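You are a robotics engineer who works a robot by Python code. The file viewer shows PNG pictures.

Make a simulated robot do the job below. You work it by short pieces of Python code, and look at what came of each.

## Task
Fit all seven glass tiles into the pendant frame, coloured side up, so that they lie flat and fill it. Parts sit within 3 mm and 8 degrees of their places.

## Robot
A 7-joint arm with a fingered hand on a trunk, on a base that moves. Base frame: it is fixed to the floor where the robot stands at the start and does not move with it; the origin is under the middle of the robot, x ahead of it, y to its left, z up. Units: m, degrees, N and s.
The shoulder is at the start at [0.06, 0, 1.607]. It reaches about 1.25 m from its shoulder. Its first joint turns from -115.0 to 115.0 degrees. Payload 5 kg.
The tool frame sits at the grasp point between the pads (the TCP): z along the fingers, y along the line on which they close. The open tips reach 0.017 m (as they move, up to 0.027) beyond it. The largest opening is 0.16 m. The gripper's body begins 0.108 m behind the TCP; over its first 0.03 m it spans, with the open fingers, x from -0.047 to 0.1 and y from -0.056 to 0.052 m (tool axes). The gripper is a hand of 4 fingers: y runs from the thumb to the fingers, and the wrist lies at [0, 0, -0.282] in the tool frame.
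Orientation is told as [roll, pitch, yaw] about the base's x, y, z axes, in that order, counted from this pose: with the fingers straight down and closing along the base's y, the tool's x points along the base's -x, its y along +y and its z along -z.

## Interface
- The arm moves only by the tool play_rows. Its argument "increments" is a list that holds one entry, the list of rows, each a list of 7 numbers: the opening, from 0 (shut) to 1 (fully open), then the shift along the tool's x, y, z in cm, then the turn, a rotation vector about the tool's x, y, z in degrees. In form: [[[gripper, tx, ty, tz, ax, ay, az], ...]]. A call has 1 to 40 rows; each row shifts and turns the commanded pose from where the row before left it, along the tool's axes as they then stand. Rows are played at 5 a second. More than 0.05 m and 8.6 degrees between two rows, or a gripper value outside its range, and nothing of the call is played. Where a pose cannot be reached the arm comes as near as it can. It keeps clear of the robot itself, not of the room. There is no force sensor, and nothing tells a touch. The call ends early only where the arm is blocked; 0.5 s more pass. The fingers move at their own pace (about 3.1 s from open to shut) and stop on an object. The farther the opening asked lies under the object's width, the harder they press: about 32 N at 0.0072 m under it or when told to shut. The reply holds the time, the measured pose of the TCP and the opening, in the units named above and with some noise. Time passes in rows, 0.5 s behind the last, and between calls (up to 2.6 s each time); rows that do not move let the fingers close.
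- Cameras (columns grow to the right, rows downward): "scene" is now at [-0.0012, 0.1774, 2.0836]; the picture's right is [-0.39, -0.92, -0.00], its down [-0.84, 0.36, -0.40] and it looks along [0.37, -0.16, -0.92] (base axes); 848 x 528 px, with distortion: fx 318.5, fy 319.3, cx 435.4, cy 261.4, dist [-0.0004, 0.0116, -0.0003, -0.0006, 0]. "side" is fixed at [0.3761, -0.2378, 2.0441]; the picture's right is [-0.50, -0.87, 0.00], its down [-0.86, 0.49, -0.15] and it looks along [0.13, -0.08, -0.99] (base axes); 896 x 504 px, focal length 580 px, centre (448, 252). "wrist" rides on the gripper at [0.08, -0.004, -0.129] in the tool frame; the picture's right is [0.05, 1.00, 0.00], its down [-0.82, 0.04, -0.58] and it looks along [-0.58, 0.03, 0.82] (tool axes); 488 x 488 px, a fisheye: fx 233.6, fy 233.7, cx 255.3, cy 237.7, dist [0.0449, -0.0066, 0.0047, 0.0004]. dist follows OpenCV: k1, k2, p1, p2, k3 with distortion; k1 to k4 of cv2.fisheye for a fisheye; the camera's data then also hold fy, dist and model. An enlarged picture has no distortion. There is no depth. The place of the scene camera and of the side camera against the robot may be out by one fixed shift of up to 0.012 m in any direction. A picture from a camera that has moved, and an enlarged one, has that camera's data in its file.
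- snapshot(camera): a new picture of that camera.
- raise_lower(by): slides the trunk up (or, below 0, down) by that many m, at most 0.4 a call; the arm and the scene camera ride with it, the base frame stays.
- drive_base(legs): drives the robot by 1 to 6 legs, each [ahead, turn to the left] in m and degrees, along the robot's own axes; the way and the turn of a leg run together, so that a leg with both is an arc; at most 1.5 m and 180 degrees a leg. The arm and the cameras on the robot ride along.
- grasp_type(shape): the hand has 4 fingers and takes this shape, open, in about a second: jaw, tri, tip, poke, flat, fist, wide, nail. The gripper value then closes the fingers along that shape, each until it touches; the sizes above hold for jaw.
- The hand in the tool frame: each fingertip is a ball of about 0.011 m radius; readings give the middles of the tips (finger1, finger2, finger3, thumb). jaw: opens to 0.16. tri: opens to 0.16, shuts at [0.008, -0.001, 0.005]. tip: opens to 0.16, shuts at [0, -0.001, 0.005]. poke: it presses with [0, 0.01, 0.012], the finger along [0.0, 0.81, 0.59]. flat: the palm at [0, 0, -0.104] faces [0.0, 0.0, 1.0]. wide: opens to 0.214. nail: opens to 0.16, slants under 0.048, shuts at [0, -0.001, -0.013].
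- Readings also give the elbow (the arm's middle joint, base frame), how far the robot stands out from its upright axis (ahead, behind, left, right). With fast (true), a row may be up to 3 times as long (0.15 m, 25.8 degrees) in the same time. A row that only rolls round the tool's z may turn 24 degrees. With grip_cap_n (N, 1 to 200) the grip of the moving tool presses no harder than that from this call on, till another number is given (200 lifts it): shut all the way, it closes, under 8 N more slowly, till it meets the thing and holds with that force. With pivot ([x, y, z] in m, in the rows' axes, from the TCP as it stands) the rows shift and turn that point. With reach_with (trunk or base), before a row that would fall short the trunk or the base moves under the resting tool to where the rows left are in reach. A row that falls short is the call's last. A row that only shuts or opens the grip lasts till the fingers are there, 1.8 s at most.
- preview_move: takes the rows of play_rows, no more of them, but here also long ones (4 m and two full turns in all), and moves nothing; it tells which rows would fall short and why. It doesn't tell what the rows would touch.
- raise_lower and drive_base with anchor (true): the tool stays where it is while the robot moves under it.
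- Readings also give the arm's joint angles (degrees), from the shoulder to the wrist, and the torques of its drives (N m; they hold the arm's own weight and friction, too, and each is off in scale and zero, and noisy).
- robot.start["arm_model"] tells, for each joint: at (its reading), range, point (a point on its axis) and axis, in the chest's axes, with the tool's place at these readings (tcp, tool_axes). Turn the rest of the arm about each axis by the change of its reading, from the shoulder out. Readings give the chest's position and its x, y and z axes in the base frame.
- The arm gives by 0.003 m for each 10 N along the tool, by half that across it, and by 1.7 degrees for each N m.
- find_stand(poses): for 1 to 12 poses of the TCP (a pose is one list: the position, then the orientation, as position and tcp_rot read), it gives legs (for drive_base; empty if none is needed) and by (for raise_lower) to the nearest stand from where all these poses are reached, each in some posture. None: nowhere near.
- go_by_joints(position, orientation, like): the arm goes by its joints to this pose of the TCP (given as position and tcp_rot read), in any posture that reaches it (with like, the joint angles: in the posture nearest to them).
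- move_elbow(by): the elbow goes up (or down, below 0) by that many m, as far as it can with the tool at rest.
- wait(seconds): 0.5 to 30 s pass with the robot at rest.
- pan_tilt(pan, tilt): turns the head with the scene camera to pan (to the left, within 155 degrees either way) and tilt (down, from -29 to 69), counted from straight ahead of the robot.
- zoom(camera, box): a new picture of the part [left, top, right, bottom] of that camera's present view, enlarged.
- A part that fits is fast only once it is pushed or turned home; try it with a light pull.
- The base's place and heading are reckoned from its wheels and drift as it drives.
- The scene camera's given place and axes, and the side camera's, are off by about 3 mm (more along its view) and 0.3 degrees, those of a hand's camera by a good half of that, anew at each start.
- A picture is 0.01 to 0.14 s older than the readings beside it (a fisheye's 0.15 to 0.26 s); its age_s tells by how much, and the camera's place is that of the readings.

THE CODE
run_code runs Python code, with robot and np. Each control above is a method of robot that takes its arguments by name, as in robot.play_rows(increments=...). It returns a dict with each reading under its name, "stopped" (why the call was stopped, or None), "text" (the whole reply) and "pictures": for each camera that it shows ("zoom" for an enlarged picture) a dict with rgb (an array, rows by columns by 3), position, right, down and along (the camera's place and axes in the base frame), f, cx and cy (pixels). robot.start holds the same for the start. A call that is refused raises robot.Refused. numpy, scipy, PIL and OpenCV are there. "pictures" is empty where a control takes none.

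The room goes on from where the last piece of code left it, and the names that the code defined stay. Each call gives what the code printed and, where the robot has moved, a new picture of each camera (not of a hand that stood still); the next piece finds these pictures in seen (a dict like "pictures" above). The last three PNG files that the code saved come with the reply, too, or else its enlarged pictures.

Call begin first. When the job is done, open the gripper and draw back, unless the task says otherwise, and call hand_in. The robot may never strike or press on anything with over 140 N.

Request:
begin()

```text
The code runs in /workdir/runs/start0.
time_s: 0.0
position: [0.2758, -0.6787, 1.1213]
tcp_rot: [0.0, 0.0, -0.1]
width: 0.1599
shape: jaw
fingertips: [[0.0296, 0.09, 0.0064], [-0.0002, 0.0896, 0.0074], [-0.0297, 0.0904, 0.0072], [0.0002, -0.0919, 0.0037]]
joint angles: [89.1, 66.4, 24.0, 90.0, -43.0, 33.2, -131.0]
joint torques: [1.87, -44.58, 12.0, -6.4, -0.84, 0.19, -0.08]
elbow: [0.0849, -0.4716, 1.7709]
trunk travel left (down, up): [-0.962, 0.028]
robot x, y, heading: [-0.001, 0.0003, -0.2]
stands out: [0.346, 0.31, 0.35, 0.787]
chest position: [-0.0003, -0.0002, 1.6065]
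chest axes: [[1.0, 0.0, 0.0], [0.0, 1.0, 0.0003], [0.0, -0.0003, 1.0]]
head pan, tilt: [-23.2, 66.2]
at 0 s; pictures: scene, wrist, side
```

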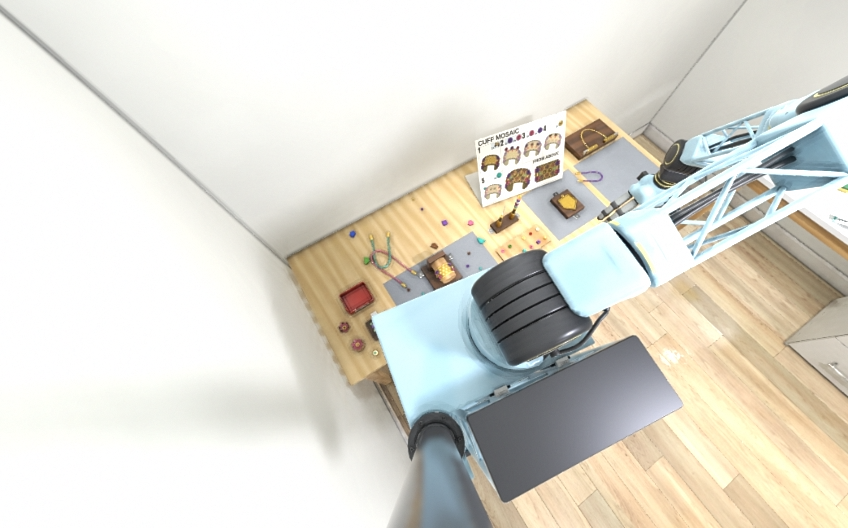

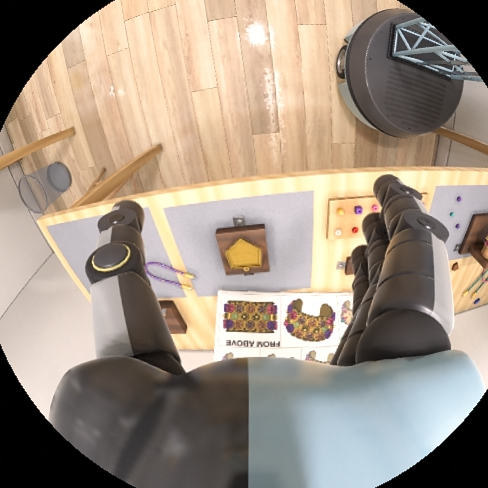

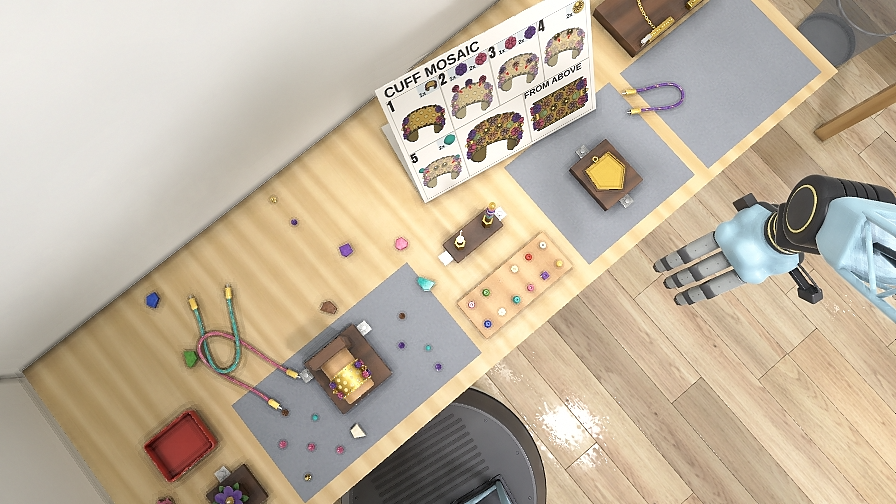

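```python
print({k:v for k,v in robot.start.items() if k not in ('pictures',)})
for k,p in robot.start['pictures'].items():
    print(k,{a:b for a,b in p.items() if a!='rgb'})
r1=robot.zoom(camera='side',box=[540,110,680,240])
r2=robot.zoom(camera='side',box=[120,180,460,400])
r3=robot.zoom(camera='side',box=[200,300,500,504])
print(r1['text'])
```

```text
{'stopped': None, 'text': 'time_s: 0.0\nposition: [0.2758, -0.6787, 1.1213]\ntcp_rot: [0.0, 0.0, -0.1]\nwidth: 0.1599\nshape: jaw\nfingertips: [[0.0296, 0.09, 0.0064], [-0.0002, 0.0896, 0.0074], [-0.0297, 0.0904, 0.0072], [0.0002, -0.0919, 0.0037]]\njoint angles: [89.1, 66.4, 24.0, 90.0, -43.0, 33.2, -131.0]\njoint torques: [1.87, -44.58, 12.0, -6.4, -0.84, 0.19, -0.08]\nelbow: [0.0849, -0.4716, 1.7709]\ntrunk travel left (down, up): [-0.962, 0.028]\nrobot x, y, heading: [-0.001, 0.0003, -0.2]\nstands out: [0.346, 0.31, 0.35, 0.787]\nchest position: [-0.0003, -0.0002, 1.6065]\nchest axes: [[1.0, 0.0, 0.0], [0.0, 1.0, 0.0003], [0.0, -0.0003, 1.0]]\nhead pan, tilt: [-23.2, 66.2]', 'time_s': 0.0, 'position': [0.2758, -0.6787, 1.1213], 'tcp_rot': [0.0, 0.0, -0.1], 'width': 0.1599, 'shape': 'jaw', 'fingertips': [[0.0296, 0.09, 0.0064], [-0.0002, 0.0896, 0.0074], [-0.0297, 0.0904, 0.0072], [0.0002, -0.0919, 0.0037]], 'joint angles': [89.1, 66.4, 24.0, 90.0, -43.0, 33.2, -131.0], 'joint torques': [1.87, -44.58, 12.0, -6.4, -0.84, 0.19, -0.08], 'elbow': [0.0849, -0.4716, 1.7709], 'trunk travel left (down, up)': [-0.962, 0.028], 'robot x, y, heading': [-0.001, 0.0003, -0.2], 'stands out': [0.346, 0.31, 0.35, 0.787], 'chest position': [-0.0003, -0.0002, 1.6065], 'chest axes': [[1.0, 0.0, 0.0], [0.0, 1.0, 0.0003], [0.0, -0.0003, 1.0]], 'head pan, tilt': [-23.2, 66.2], 'arm_model': {'at': [89.05, 66.38, 24.04, 89.95, -42.97, 33.25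, -130.96], 'range': [[-112.0, 112.0], [-18.0, 155.0], [-147.0, 147.0], [2.0, 147.0], [-164.0, 164.0], [-115.0, 115.0], [-172.0, 172.0]], 'point': [[0.06, 0.0004, -0.0999], [0.06, 0.0004, 0.0001], [0.0622, -0.1368, 0.0601], [0.0854, -0.4724, 0.1641], [0.147, -0.565, 0.0581], [0.2765, -0.6779, -0.204], [0.2765, -0.6779, -0.274]], 'axis': [[0.0, -0.0003, -1.0], [0.9999, 0.0165, 0.0], [0.0151, -0.916, 0.4009], [0.9104, 0.1784, 0.3733], [0.4135, -0.3601, -0.8363], [0.6561, 0.7547, -0.0006], [-0.0004, -0.0004, -1.0]], 'slides': [False, False, False, False, False, False, False], 'tcp': [0.2764, -0.678, -0.4857], 'tool_axes': [[-1.0, 0.0008, 0.0004], [0.0008, 1.0, -0.0004], [-0.0004, -0.0004, -1.0]]}}
scene {'position': array([-1.2000e-03,  1.7740e-01,  2.0836e+00]), 'right': array([-3.946e-01, -9.189e-01, -2.000e-04]), 'down': array([-0.8408,  0.3611, -0.4033]), 'along': array([ 0.3707, -0.1589, -0.9151]), 'f': 318.5, 'cx': 435.4, 'cy': 261.4, 'fy': 319.3, 'dist': array([-0.0004,  0.0116, -0.0003, -0.0006,  0.    ]), 'model': 'radial', 'age_s': 0.021}
wrist {'position': array([ 0.1964, -0.6822,  1.2484]), 'right': array([-5.130e-02,  9.987e-01, -3.000e-04]), 'down': array([0.8157, 0.0421, 0.577 ]), 'along': array([ 0.5763,  0.0293, -0.8167]), 'f': 233.6, 'cx': 255.3, 'cy': 237.7, 'fy': 233.7, 'dist': array([ 0.0449, -0.0066,  0.0047,  0.0004]), 'model': 'fisheye', 'age_s': 0.19}
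side {'position': array([ 0.3761, -0.2378,  2.0441]), 'right': array([-0.5005, -0.8657,  0.    ]), 'down': array([-0.8556,  0.4947, -0.1527]), 'along': array([ 0.1322, -0.0764, -0.9883]), 'f': 579.7, 'cx': 448.0, 'cy': 252.0, 'age_s': 0.049}
3.88 times; it has an f, cx and cy of its own
at 0 s; pictures: 002_zoom.png, 003_zoom.png, 004_zoom.png
```

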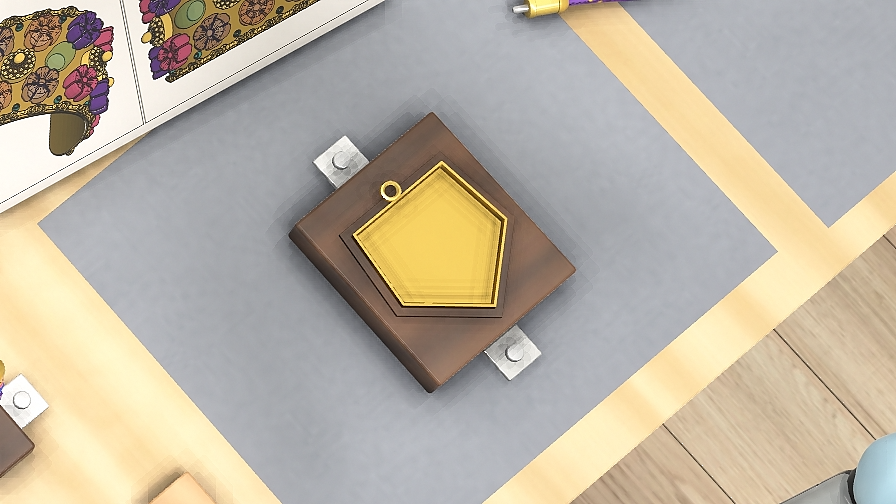

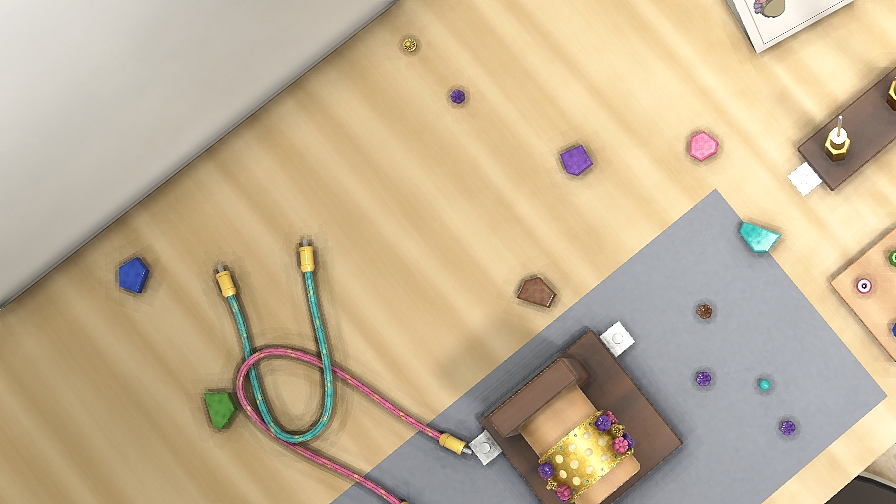

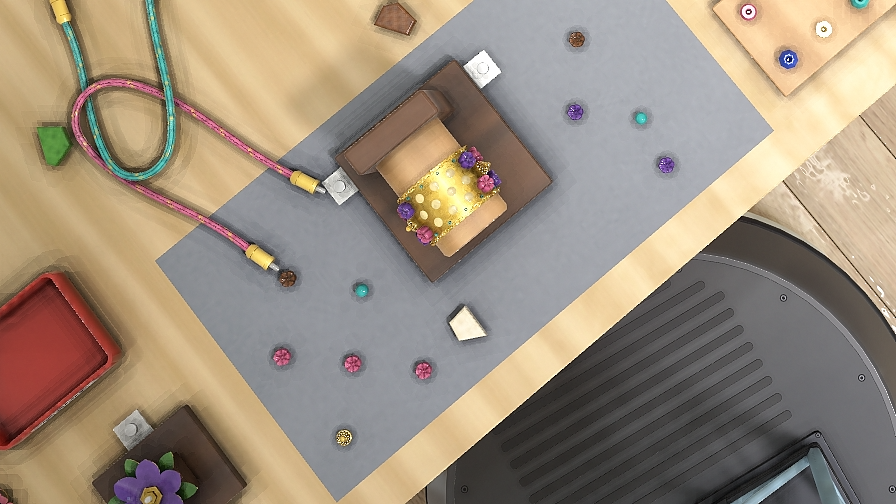

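```python
from PIL import Image
import cv2
T0={'blue':(152,300),'green':(190,358),'brown':(328,307),'purple':(346,250),'pink':(402,243),'teal':(426,283),'cream':(358,431),'frame':(605,173)}
Z={}
ims=[]
for k,(u,v) in T0.items():
    r=robot.zoom(camera='side',box=[u-74,v-42,u+74,v+42])
    p=r['pictures']['zoom']; Z[k]=p
    print(k,p['rgb'].shape,{a:b for a,b in p.items() if a!='rgb'})
    h,w=p['rgb'].shape[:2]
    if k!='frame':
        ims.append(cv2.resize(p['rgb'][h//2-80:h//2+80,w//2-80:w//2+80],None,fx=2.5,fy=2.5,interpolation=cv2.INTER_CUBIC))
ims.append(np.zeros_like(ims[0]))
Image.fromarray(np.vstack([np.hstack(ims[:4]),np.hstack(ims[4:])])).save('tiles.png')
Image.fromarray(cv2.resize(Z['frame']['rgb'][52:452,248:648],None,fx=2.5,fy=2.5,interpolation=cv2.INTER_CUBIC)).save('frame.png')
```

```text
blue (504, 896, 3) {'position': array([ 0.3761, -0.2378,  2.0441]), 'right': array([-0.5005, -0.8657,  0.    ]), 'down': array([-0.8556,  0.4947, -0.1527]), 'along': array([ 0.1322, -0.0764, -0.9883]), 'f': 3478.2, 'cx': 2224.0, 'cy': -36.0, 'age_s': 0.049}
green (504, 896, 3) {'position': array([ 0.3761, -0.2378,  2.0441]), 'right': array([-0.5005, -0.8657,  0.    ]), 'down': array([-0.8556,  0.4947, -0.1527]), 'along': array([ 0.1322, -0.0764, -0.9883]), 'f': 3478.2, 'cx': 1996.0, 'cy': -384.0, 'age_s': 0.049}
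brown (504, 896, 3) {'position': array([ 0.3761, -0.2378,  2.0441]), 'right': array([-0.5005, -0.8657,  0.    ]), 'down': array([-0.8556,  0.4947, -0.1527]), 'along': array([ 0.1322, -0.0764, -0.9883]), 'f': 3478.2, 'cx': 1168.0, 'cy': -78.0, 'age_s': 0.049}
purple (504, 896, 3) {'position': array([ 0.3761, -0.2378,  2.0441]), 'right': array([-0.5005, -0.8657,  0.    ]), 'down': array([-0.8556,  0.4947, -0.1527]), 'along': array([ 0.1322, -0.0764, -0.9883]), 'f': 3478.2, 'cx': 1060.0, 'cy': 264.0, 'age_s': 0.049}
pink (504, 896, 3) {'position': array([ 0.3761, -0.2378,  2.0441]), 'right': array([-0.5005, -0.8657,  0.    ]), 'down': array([-0.8556,  0.4947, -0.1527]), 'along': array([ 0.1322, -0.0764, -0.9883]), 'f': 3478.2, 'cx': 724.0, 'cy': 306.0, 'age_s': 0.049}
teal (504, 896, 3) {'position': array([ 0.3761, -0.2378,  2.0441]), 'right': array([-0.5005, -0.8657,  0.    ]), 'down': array([-0.8556,  0.4947, -0.1527]), 'along': array([ 0.1322, -0.0764, -0.9883]), 'f': 3478.2, 'cx': 580.0, 'cy': 66.0, 'age_s': 0.049}
cream (504, 896, 3) {'position': array([ 0.3761, -0.2378,  2.0441]), 'right': array([-0.5005, -0.8657,  0.    ]), 'down': array([-0.8556,  0.4947, -0.1527]), 'along': array([ 0.1322, -0.0764, -0.9883]), 'f': 3478.2, 'cx': 988.0, 'cy': -822.0, 'age_s': 0.049}
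frame (504, 896, 3) {'position': array([ 0.3761, -0.2378,  2.0441]), 'right': array([-0.5005, -0.8657,  0.    ]), 'down': array([-0.8556,  0.4947, -0.1527]), 'along': array([ 0.1322, -0.0764, -0.9883]), 'f': 3478.2, 'cx': -494.0, 'cy': 726.0, 'age_s': 0.049}
at 0 s; pictures: tiles.png, frame.png
```

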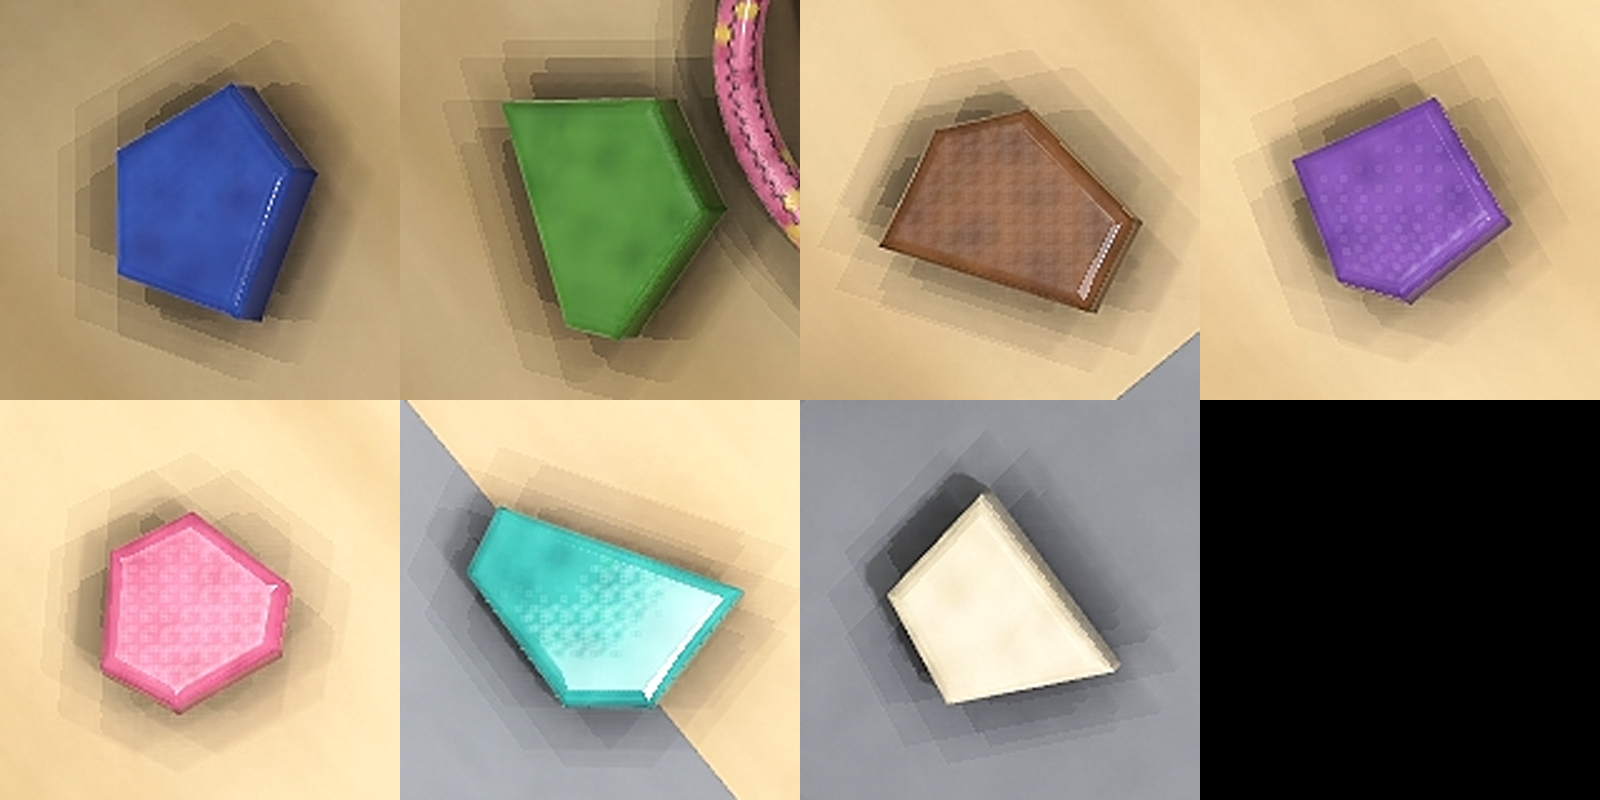

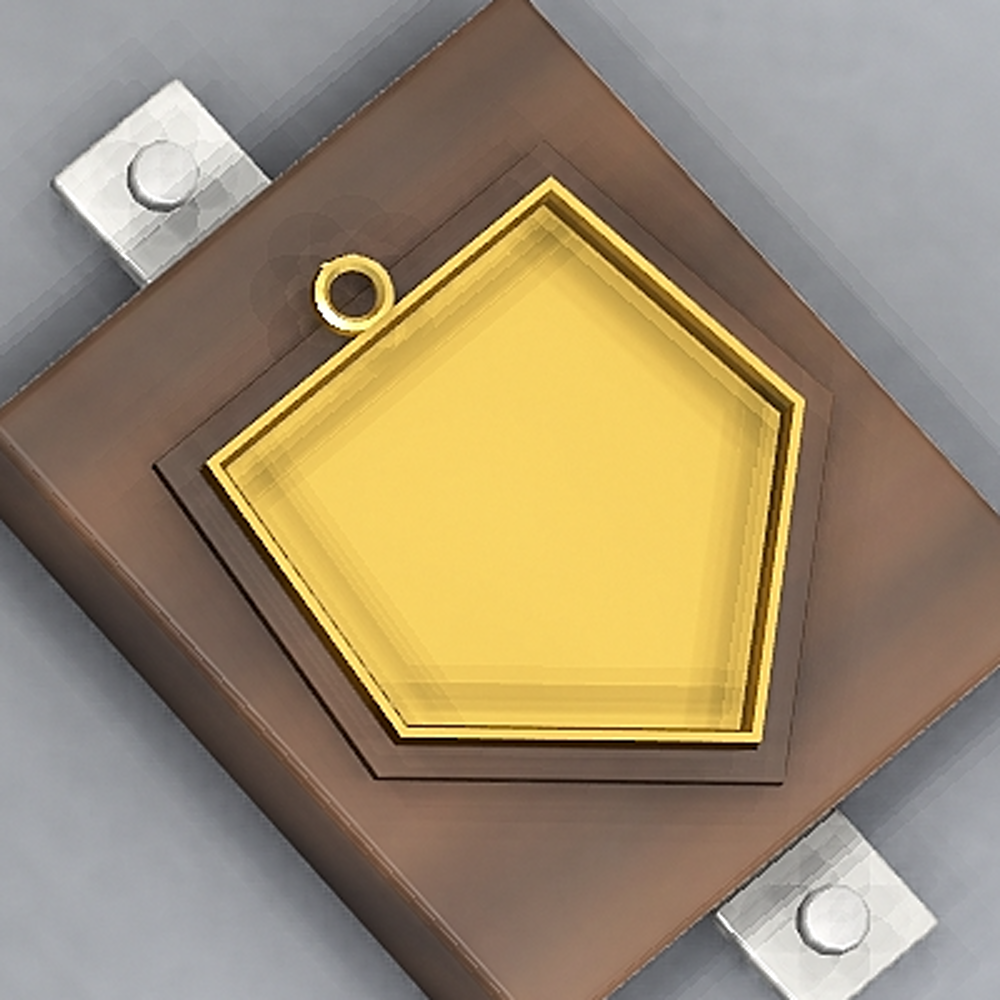

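```python
from scipy.spatial.transform import Rotation as Rot
from scipy.optimize import least_squares
import pickle
def ray(p,u,v):
    fy=p.get('fy',p['f'])
    x=(u-p['cx'])/p['f']; y=(v-p['cy'])/fy
    m=p.get('model')
    if m=='fisheye':
        k=p['dist']; td=np.hypot(x,y); t=td
        for i in range(20):
            t=td/(1+k[0]*t**2+k[1]*t**4+k[2]*t**6+k[3]*t**8)
        s=np.sin(t)/max(td,1e-9); d=np.array([x*s,y*s,np.cos(t)])
    elif m=='radial':
        q=cv2.undistortPoints(np.array([[[x,y]]],float),np.eye(3),np.array(p['dist']))[0,0]; d=np.array([q[0],q[1],1])
    else: d=np.array([x,y,1.])
    w=d[0]*p['right']+d[1]*p['down']+d[2]*p['along']
    return w/np.linalg.norm(w)
def proj(p,P):
    P=np.atleast_2d(np.array(P,float))-p['position']
    c=np.stack([P@p['right'],P@p['down'],P@p['along']],1)
    fy=p.get('fy',p['f']); m=p.get('model')
    if m=='fisheye':
        k=p['dist']; r=np.hypot(c[:,0],c[:,1]); t=np.arctan2(r,c[:,2])
        td=t*(1+k[0]*t**2+k[1]*t**4+k[2]*t**6+k[3]*t**8)
        x=c[:,0]/np.maximum(r,1e-12)*td; y=c[:,1]/np.maximum(r,1e-12)*td
    else:
        x=c[:,0]/c[:,2]; y=c[:,1]/c[:,2]
        if m=='radial':
            k=p['dist']; r2=x*x+y*y; s=1+k[0]*r2+k[1]*r2**2+k[4]*r2**3
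            x,y=x*s+2*k[2]*x*y+k[3]*(r2+2*x*x), y*s+k[2]*(r2+2*y*y)+2*k[3]*x*y
    return np.stack([x*p['f']+p['cx'],y*fy+p['cy']],1)
def onz(p,u,v,z):
    d=ray(p,u,v); return p['position']+d*(z-p['position'][2])/d[2]
def tri(obs):
    A=np.zeros((3,3));b=np.zeros(3)
    for p,u,v in obs:
        d=ray(p,u,v);M=np.eye(3)-np.outer(d,d);A+=M;b+=M@p['position']
    X=np.linalg.solve(A,b)
    return X,[np.linalg.norm(np.cross(X-p['position'],ray(p,u,v))) for p,u,v in obs]
S0=robot.start['pictures']
print(tri([(S0['side'],605,173),(S0['scene'],568,201),(S0['wrist'],243,254)]))
print(tri([(S0['side'],402,243),(S0['scene'],470.5,222.5)]))
print(tri([(S0['side'],152,300),(S0['scene'],352.5,234)]))
print(tri([(S0['side'],836,71),(S0['wrist'],37,219)]))
w1=robot.zoom(camera='wrist',box=[202,210,284,292])['pictures']['zoom']
print({a:b for a,b in w1.items() if a!='rgb'})
s1=robot.zoom(camera='scene',box=[497,158,639,246])['pictures']['zoom']
s2=robot.zoom(camera='scene',box=[280,90,680,400])['pictures']['zoom']
```

```text
(array([ 0.51483605, -0.69526353,  0.87356648]), [np.float64(0.001727788920719567), np.float64(0.010591023710594127), np.float64(0.009293253972991496)])
(array([ 0.60081577, -0.25355461,  0.86379206]), [np.float64(0.003982889704058512), np.float64(0.003982889704058532)])
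(array([0.75214658, 0.24389618, 0.86338696]), [np.float64(0.002706490825833336), np.float64(0.002706490825833307)])
(array([ 0.46110215, -1.28412165,  0.82599498]), [np.float64(0.002873296973767095), np.float64(0.002873296973767202)])
{'position': array([ 0.1964, -0.6822,  1.2484]), 'right': array([-5.130e-02,  9.987e-01, -3.000e-04]), 'down': array([0.8157, 0.0421, 0.577 ]), 'along': array([ 0.5763,  0.0293, -0.8167]), 'f': 1352.0, 'cx': 318.5, 'cy': 163.4, 'age_s': 0.19}
at 0 s; pictures: 013_zoom.png, 014_zoom.png, 015_zoom.png
```

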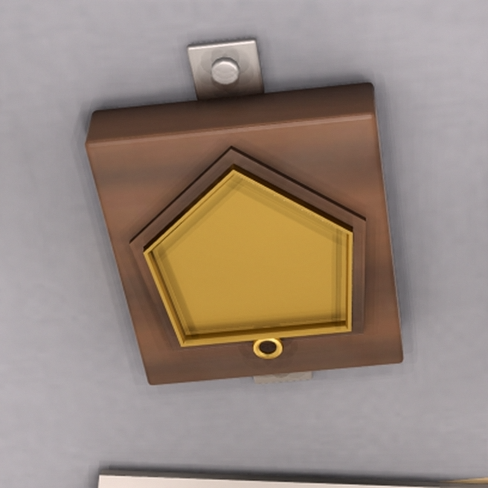

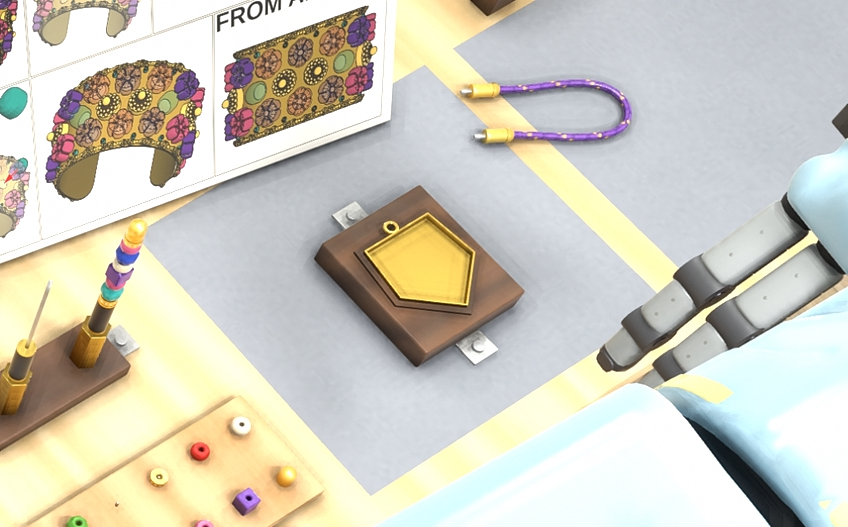

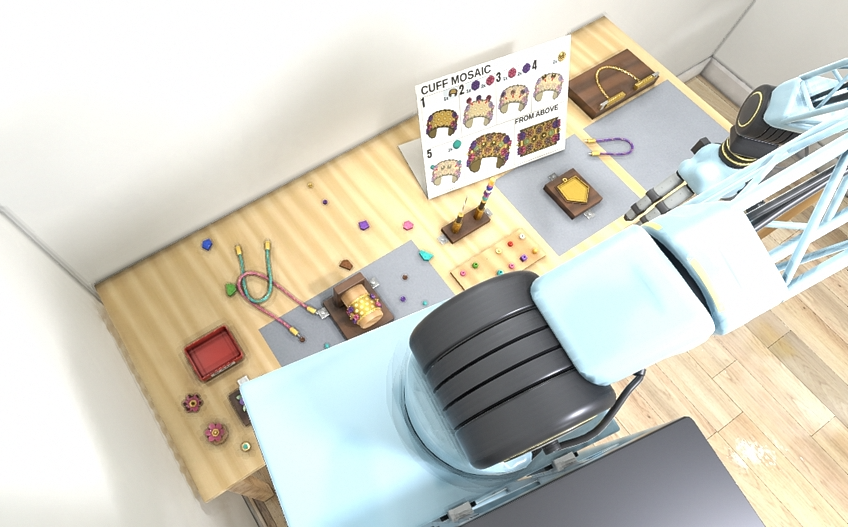

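```python
mont={'blue':[(118,150),(233,84),(297,171),(243,318),(118,273)],
'green':[(503,102),(657,98),(707,206),(617,338),(566,327)],
'brown':[(880,246),(936,131),(1026,110),(1133,221),(1088,311)],
'purple':[(1293,160),(1433,97),(1504,223),(1407,302),(1338,280)],
'pink':[(112,551),(192,512),(290,585),(281,651),(178,711),(101,665)],
'teal':[(499,507),(742,592),(652,707),(565,706),(469,572)],
'cream':[(983,493),(1113,668),(947,704),(887,596)]}
def area(P): 
    return 0.5*np.sum(P[:,0]*np.roll(P[:,1],-1)-P[:,1]*np.roll(P[:,0],-1))
def centroid(P):
    c=P[:,0]*np.roll(P[:,1],-1)-P[:,1]*np.roll(P[:,0],-1)
    return ((P+np.roll(P,-1,0))*c[:,None]).sum(0)/(3*c.sum())
def describe(P):
    E=np.roll(P,-1,0)-P; L=np.linalg.norm(E,axis=1); a=np.degrees(np.arctan2(E[:,1],E[:,0]))
    ang=180-((a-np.roll(a,1))%360)
    return L,ang
poly={}
for k,pts in mont.items():
    P=np.array([onz(Z[k],368+((x%400)+.5)/2.5-.5,172+((y%400)+.5)/2.5-.5,0.856)[:2] for x,y in pts])
    if area(P)<0:P=P[::-1]
    poly[k]=P
F=np.array([onz(Z['frame'],248+(x+.5)/2.5-.5,52+(y+.5)/2.5-.5,0.885)[:2] for x,y in [(225,464),(551,195),(792,406),(751,731),(406,726)]])
if area(F)<0:F=F[::-1]
poly['frame']=F
np.set_printoptions(precision=4,suppress=True,linewidth=160)
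for k,P in poly.items():
    L,a=describe(P); print(k,centroid(P),'area',round(area(P)*1e6),'\n  L',(L*1000).round(1),'\n  ang',a.round(1))
print(sum(area(poly[k]) for k in mont)*1e6)
print(F)
```

```text
blue [0.7519 0.2447] area 531 
  L [18.6 20.8 15.3 17.5 16.8] 
  ang [113.8  87.  124.7  98.1 116.5]
green [0.6079 0.2286] area 568 
  L [ 7.1 20.6 16.2 20.7 31.6] 
  ang [121.3 110.3 119.7 116.7  72. ]
brown [ 0.5574 -0.0609] area 570 
  L [13.5 21.3 12.5 17.2 29.9] 
  ang [ 98.2 109.8 121.7 127.7  82.7]
purple [ 0.6447 -0.148 ] area 505 
  L [10.1 17.1 20.4 21.1 18.1] 
  ang [129.5 122.2  99.9  95.4  93.1]
pink [ 0.5987 -0.2542] area 501 
  L [12.5 16.5  9.3 17.1 12.3 16.1] 
  ang [116.3 118.3 127.8 119.8 116.6 121.1]
teal [ 0.501  -0.2568] area 595 
  L [22.7 11.9 20.  35.4  9.8] 
  ang [119.9 126.5 127.2  71.5  95. ]
cream [0.3131 0.0061] area 422 
  L [16.  22.2 28.5 18. ] 
  ang [105.8 109.1  63.5  81.6]
frame [ 0.5096 -0.6958] area 3974 
  L [47.3 46.8 44.  60.5 44. ] 
  ang [123.1  98.7 123.9  97.   97.4]
3692.732284349678
[[ 0.4913 -0.6626]
 [ 0.467  -0.7032]
 [ 0.5031 -0.733 ]
 [ 0.5453 -0.7205]
 [ 0.5352 -0.6609]]
at 0 s; pictures: none, as the robot has not moved
```

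```python
import itertools
def R2(a): return np.array([[np.cos(a),-np.sin(a)],[np.sin(a),np.cos(a)]])
def rigid(A,B):
    a=A.mean(0);b=B.mean(0);H=(A-a).T@(B-b)
    th=np.arctan2(H[0,1]-H[1,0],H[0,0]+H[1,1]); t=b-R2(th)@a
    return th,t,np.sqrt((((A@R2(th).T+t)-B)**2).sum(1).mean())
inner={'blue':4,'green':2,'brown':2,'purple':0,'teal':1,'cream':0}
GAP=0.0008
def attach(k,j):
    Pk=poly['pink'];a,b=Pk[j],Pk[(j+1)%6];e=(b-a)/np.linalg.norm(b-a);n=np.array([e[1],-e[0]])
    P=np.roll(poly[k],-inner[k],0)
    th,t,_=rigid(P[:2],np.array([b,a])+n*GAP)
    return P@R2(th).T+t
att={(k,j):attach(k,j) for k in inner for j in range(6)}
res=[]
for perm in itertools.permutations(inner):
    c=0
    for j in range(6):
        A=att[perm[j],j];B=att[perm[(j+1)%6],(j+1)%6]
        c+=np.sum((A[-1]-B[2])**2)+np.sum((A[0]-B[1])**2)
    res.append((c*1e6,perm))
res.sort(); print(res[:4])
perm=res[0][1]
asm={k:att[k,j] for j,k in enumerate(perm)}; asm['pink']=poly['pink']
corn=np.array([asm[k][3] for k in perm if k!='cream'])
fits=[rigid(corn,np.roll(F,-s,0)) for s in range(5)]
print([round(f[2]*1000,1) for f in fits])
th,t,_=min(fits,key=lambda f:f[2])
goal={}
for k in asm:
    G=asm[k]@R2(th).T+t
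    goal[k]=np.roll(G,inner.get(k,0),0)
    a,tt,e=rigid(poly[k],goal[k]); print(k,centroid(goal[k]),'turn',round(np.degrees(a),1))
COL={'blue':(40,70,200),'green':(60,150,50),'brown':(150,90,50),'purple':(130,60,180),'pink':(250,130,180),'teal':(50,200,190),'cream':(240,230,200),'frame':(200,160,0)}
def drawplan(G,Fp,name,extra=None,s=11000):
    im=np.full((1000,1000,3),255,np.uint8);c=centroid(Fp)
    f=lambda P:np.stack([500-(np.atleast_2d(P)[:,1]-c[1])*s,500-(np.atleast_2d(P)[:,0]-c[0])*s],1).round().astype(np.int32)
    for k,P in G.items():
        cv2.fillPoly(im,[f(P)],COL[k],cv2.LINE_AA)
        for i,q in enumerate(P):
            x,y=f(q*0.8+0.2*P.mean(0))[0]; cv2.putText(im,str(i),(int(x)-6,int(y)+6),0,0.6,(0,0,0),2)
    cv2.polylines(im,[f(Fp)],True,(0,0,0),2,cv2.LINE_AA)
    if extra: extra(im,f)
    Image.fromarray(im).save(name)
drawplan(goal,F,'plan.png')
```

```text
[(np.float64(24.545255296475197), ('teal', 'cream', 'purple', 'blue', 'brown', 'green')), (np.float64(48.26413661761207), ('green', 'cream', 'purple', 'blue', 'brown', 'teal')), (np.float64(51.99282701464145), ('brown', 'blue', 'purple', 'green', 'teal', 'cream')), (np.float64(53.30939300745704), ('teal', 'cream', 'purple', 'green', 'brown', 'blue'))]
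[np.float64(7.3), np.float64(7.4), np.float64(8.9), np.float64(1.6), np.float64(8.8)]
teal [ 0.5257 -0.7169] turn -28.3
cream [ 0.5332 -0.695 ] turn 91.7
purple [ 0.5248 -0.6721] turn 102.6
blue [ 0.5006 -0.6736] turn -129.4
brown [ 0.4843 -0.6955] turn 15.2
green [ 0.4987 -0.7161] turn 149.1
pink [ 0.5106 -0.695 ] turn -178.0
at 0 s; pictures: plan.png
```

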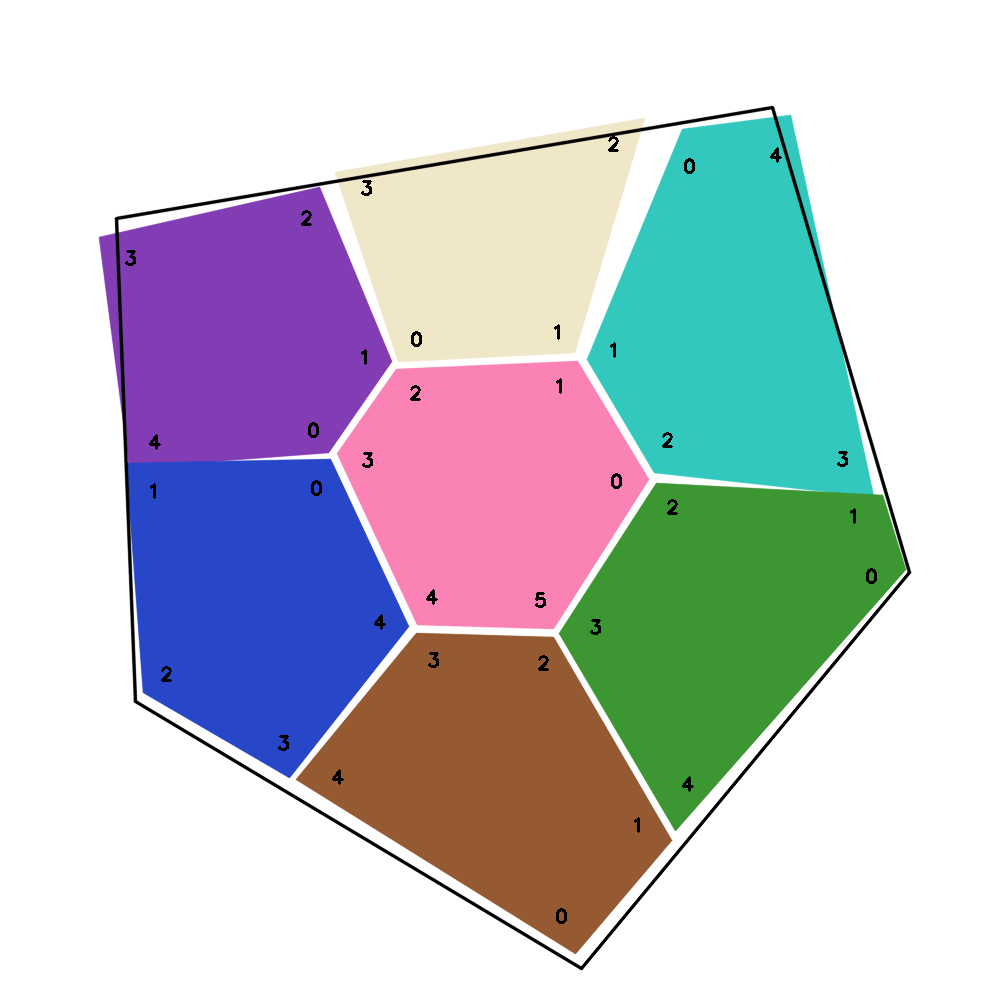

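```python
R0=np.diag([-1.,1,-1])
def Rof(rpy): return Rot.from_euler('xyz',rpy,degrees=True).as_matrix()@R0
def rpyof(R): return Rot.from_matrix(R@R0).as_euler('xyz',degrees=True)
class St: pass
S=St(); S.p=np.array(robot.start['position']); S.R=Rof(robot.start['tcp_rot']); S.g=1.0; S.last=robot.start; S.log=[]
def show(r):
    print('t',r['time_s'],'pos',r['position'],'rot',r['tcp_rot'],'w',r['width'],'stop',r['stopped'],'| cmd',S.p.round(4),rpyof(S.R).round(1))
def mkrows(p0,Ra,p1,Rb,g,step=0.03,astep=8.0,nmin=1):
    rv=Rot.from_matrix(Ra.T@Rb).as_rotvec()
    n=max(nmin,int(np.ceil(np.linalg.norm(p1-p0)/step-1e-9)),int(np.ceil(np.degrees(np.linalg.norm(rv))/astep-1e-9)))
    rows=[];R=Ra.copy();dR=Rot.from_rotvec(rv/n).as_matrix()
    for i in range(n):
        rows.append([float(g)]+list(map(float,R.T@(p1-p0)/n*100))+list(map(float,np.degrees(rv/n))));R=R@dR
    return rows
def play(rows,quiet=False,**kw):
    for i in range(0,len(rows),40):
        ch=rows[i:i+40]
        r=robot.play_rows(increments=[ch],**kw)
        for row in ch:
            S.p=S.p+S.R@np.array(row[1:4])/100; S.R=S.R@Rot.from_rotvec(np.radians(row[4:7])).as_matrix(); S.g=row[0]
        S.last=r; S.log.append((S.p.copy(),S.R.copy(),S.g,{k:v for k,v in r.items() if k not in('pictures','text')}))
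        if r['stopped']:
            print(r['text']); raise RuntimeError('stopped: '+str(r['stopped']))
    if not quiet: show(r)
    return r
def move(p=None,rpy=None,g=None,step=0.03,astep=8.0,hold=0,R=None,nmin=1,quiet=False,**kw):
    p=S.p if p is None else np.array(p,float); Rb=R if R is not None else (S.R if rpy is None else Rof(rpy)); g=S.g if g is None else g
    rows=mkrows(S.p,S.R,p,Rb,g,step,astep,nmin)+[[float(g),0,0,0,0,0,0]]*hold
    return play(rows,quiet=quiet,**kw)
def zoom(cam,box): return robot.zoom(camera=cam,box=[float(b) for b in box])['pictures']['zoom']
r=robot.grasp_type(shape='nail'); print(r['text'])
r=move(g=0.2,hold=6); print(r['text']); print(r['pictures'].keys())
for i in range(6):
    r=robot.wait(seconds=0.5); print(r['position'],r['tcp_rot'],r['width'],r['fingertips'],r['joint angles'],r['chest position'],r['robot x, y, heading'])
```

```text
time_s: 0.9
position: [0.2758, -0.6786, 1.1213]
tcp_rot: [0.0, 0.0, -0.1]
width: 0.1599
shape: nail
fingertips: [[0.0302, 0.1244, -0.0147], [-0.0002, 0.0896, 0.0074], [-0.0297, 0.1246, -0.0137], [-0.0001, -0.093, 0.0039]]
joint angles: [89.1, 66.4, 24.1, 89.9, -43.0, 33.3, -131.0]
joint torques: [1.54, -44.96, 12.19, -7.96, -0.79, 0.05, -0.07]
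elbow: [0.0849, -0.4716, 1.7709]
trunk travel left (down, up): [-0.962, 0.028]
robot x, y, heading: [-0.001, 0.0003, -0.2]
stands out: [0.346, 0.31, 0.35, 0.787]
chest position: [-0.0003, -0.0002, 1.6065]
chest axes: [[1.0, 0.0, 0.0], [0.0, 1.0, 0.0003], [0.0, -0.0003, 1.0]]
head pan, tilt: [-23.2, 66.2]
t 5.0 pos [0.2758, -0.6787, 1.1213] rot [0.0, 0.0, -0.1] w 0.0331 stop None | cmd [ 0.2758 -0.6787  1.1213] [ 0.   0.  -0.1]
time_s: 5.0
position: [0.2758, -0.6787, 1.1213]
tcp_rot: [0.0, 0.0, -0.1]
width: 0.0331
shape: nail
fingertips: [[0.0302, 0.1254, -0.0152], [-0.0001, 0.0276, -0.0118], [-0.0301, 0.1256, -0.0143], [0.0007, -0.0293, -0.0135]]
joint angles: [89.1, 66.4, 24.0, 90.0, -43.0, 33.3, -131.0]
joint torques: [1.47, -44.43, 11.71, -7.91, -0.73, 0.17, -0.05]
elbow: [0.0849, -0.4716, 1.7709]
joints allow a turn about the tool's z of: [360.0, -50.0]
trunk travel left (down, up): [-0.962, 0.028]
robot x, y, heading: [-0.001, 0.0003, -0.2]
stands out: [0.346, 0.31, 0.35, 0.771]
chest position: [-0.0003, -0.0002, 1.6065]
chest axes: [[1.0, 0.0, 0.0], [0.0, 1.0, 0.0003], [0.0, -0.0003, 1.0]]
head pan, tilt: [-23.2, 66.2]
dict_keys([])
[0.2758, -0.6787, 1.1213] [0.0, 0.0, -0.1] 0.0331 [[0.0302, 0.1254, -0.0152], [-0.0001, 0.0276, -0.0118], [-0.0301, 0.1256, -0.0143], [0.0007, -0.0293, -0.0135]] [89.1, 66.4, 24.0, 90.0, -43.0, 33.3, -131.0] [-0.0003, -0.0002, 1.6065] [-0.001, 0.0003, -0.2]
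[0.2758, -0.6787, 1.1213] [0.0, 0.0, -0.1] 0.0331 [[0.0302, 0.1254, -0.0152], [-0.0001, 0.0276, -0.0118], [-0.0301, 0.1256, -0.0143], [0.0007, -0.0293, -0.0135]] [89.1, 66.4, 24.0, 90.0, -43.0, 33.3, -131.0] [-0.0003, -0.0002, 1.6065] [-0.001, 0.0003, -0.2]
[0.2758, -0.6787, 1.1213] [0.0, 0.0, -0.1] 0.0331 [[0.0302, 0.1254, -0.0152], [-0.0001, 0.0276, -0.0118], [-0.0301, 0.1256, -0.0143], [0.0007, -0.0293, -0.0135]] [89.1, 66.4, 24.0, 90.0, -43.0, 33.3, -131.0] [-0.0003, -0.0002, 1.6065] [-0.001, 0.0003, -0.2]
[0.2758, -0.6787, 1.1213] [0.0, 0.0, -0.1] 0.0331 [[0.0302, 0.1254, -0.0152], [-0.0001, 0.0276, -0.0118], [-0.0301, 0.1256, -0.0143], [0.0007, -0.0293, -0.0135]] [89.1, 66.4, 24.0, 90.0, -43.0, 33.3, -131.0] [-0.0003, -0.0002, 1.6065] [-0.001, 0.0003, -0.2]
[0.2757, -0.6787, 1.1213] [0.0, 0.0, -0.1] 0.0331 [[0.0302, 0.1254, -0.0152], [-0.0001, 0.0276, -0.0118], [-0.0301, 0.1256, -0.0143], [0.0007, -0.0293, -0.0135]] [89.1, 66.4, 24.0, 90.0, -43.0, 33.3, -131.0] [-0.0003, -0.0002, 1.6065] [-0.001, 0.0003, -0.2]
[0.2757, -0.6787, 1.1213] [0.0, 0.0, -0.1] 0.0331 [[0.0302, 0.1254, -0.0152], [-0.0001, 0.0276, -0.0118], [-0.0301, 0.1256, -0.0143], [0.0007, -0.0293, -0.0135]] [89.1, 66.4, 24.0, 90.0, -43.0, 33.3, -131.0] [-0.0003, -0.0002, 1.6065] [-0.001, 0.0003, -0.2]
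at 8 s; pictures: scene, wrist, side
```

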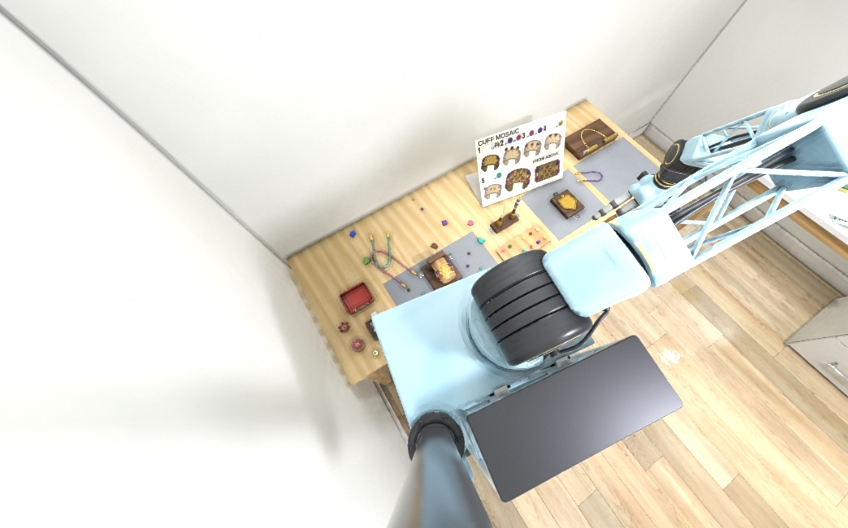

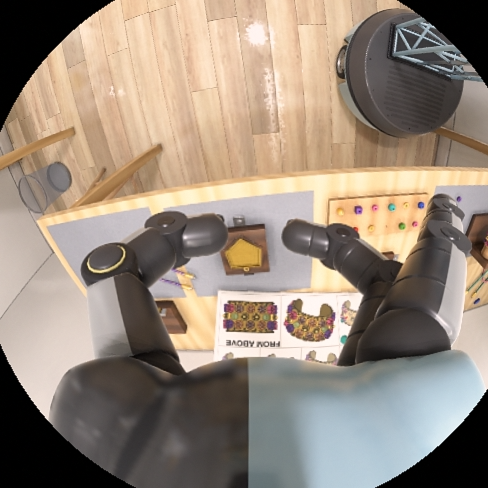

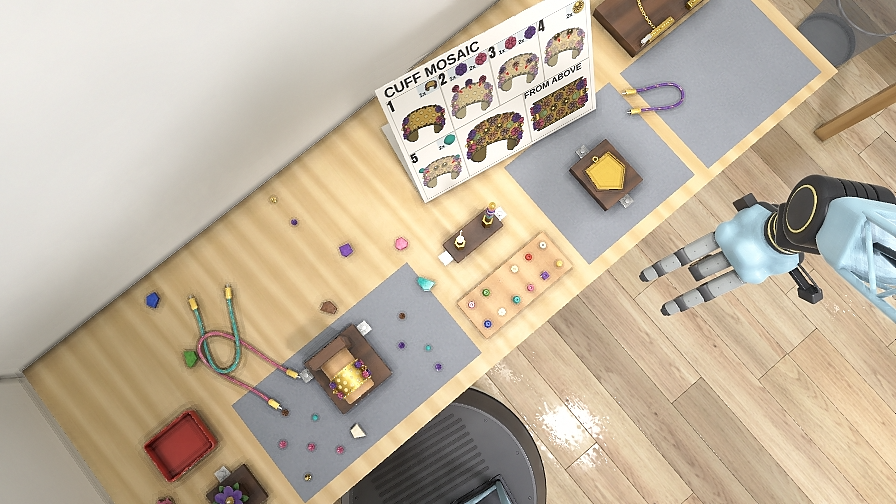

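```python
z=zoom('wrist',[170,150,340,320]); Image.fromarray(cv2.resize(z['rgb'],None,fx=2,fy=2,interpolation=cv2.INTER_CUBIC)).save('a.png')
for g in (0.16,0.13,0.10,0.05,0.0):
    r=move(g=g,hold=4,quiet=True); print(g,r['width'],r['fingertips'])
z=zoom('wrist',[190,170,320,300]); Image.fromarray(cv2.resize(z['rgb'],None,fx=2,fy=2,interpolation=cv2.INTER_CUBIC)).save('b.png')
z=zoom('scene',[560,150,700,240]); Image.fromarray(z['rgb']).save('c.png')
```

```text
0.16 0.0242 [[0.0302, 0.1254, -0.0152], [0.0005, 0.0227, -0.012], [-0.0301, 0.1256, -0.0143], [0.0001, -0.0253, -0.014]]
0.13 0.0199 [[0.0293, 0.1237, -0.014], [-0.0001, 0.0211, -0.0122], [-0.0302, 0.1238, -0.0144], [0.0002, -0.0231, -0.0137]]
0.1 0.0163 [[0.0297, 0.124, -0.015], [-0.0003, 0.0189, -0.0112], [-0.0292, 0.124, -0.0143], [-0.0001, -0.0207, -0.0142]]
0.05 0.0078 [[0.0302, 0.125, -0.0143], [-0.0002, 0.014, -0.013], [-0.0297, 0.1248, -0.0147], [-0.0004, -0.0171, -0.0134]]
0.0 0.0 [[0.0303, 0.1033, -0.0001], [0.0001, 0.0064, -0.0133], [-0.0294, 0.1043, 0.0002], [-0.0001, -0.009, -0.0146]]
at 16 s; pictures: scene, wrist, side, a.png, b.png, c.png
```

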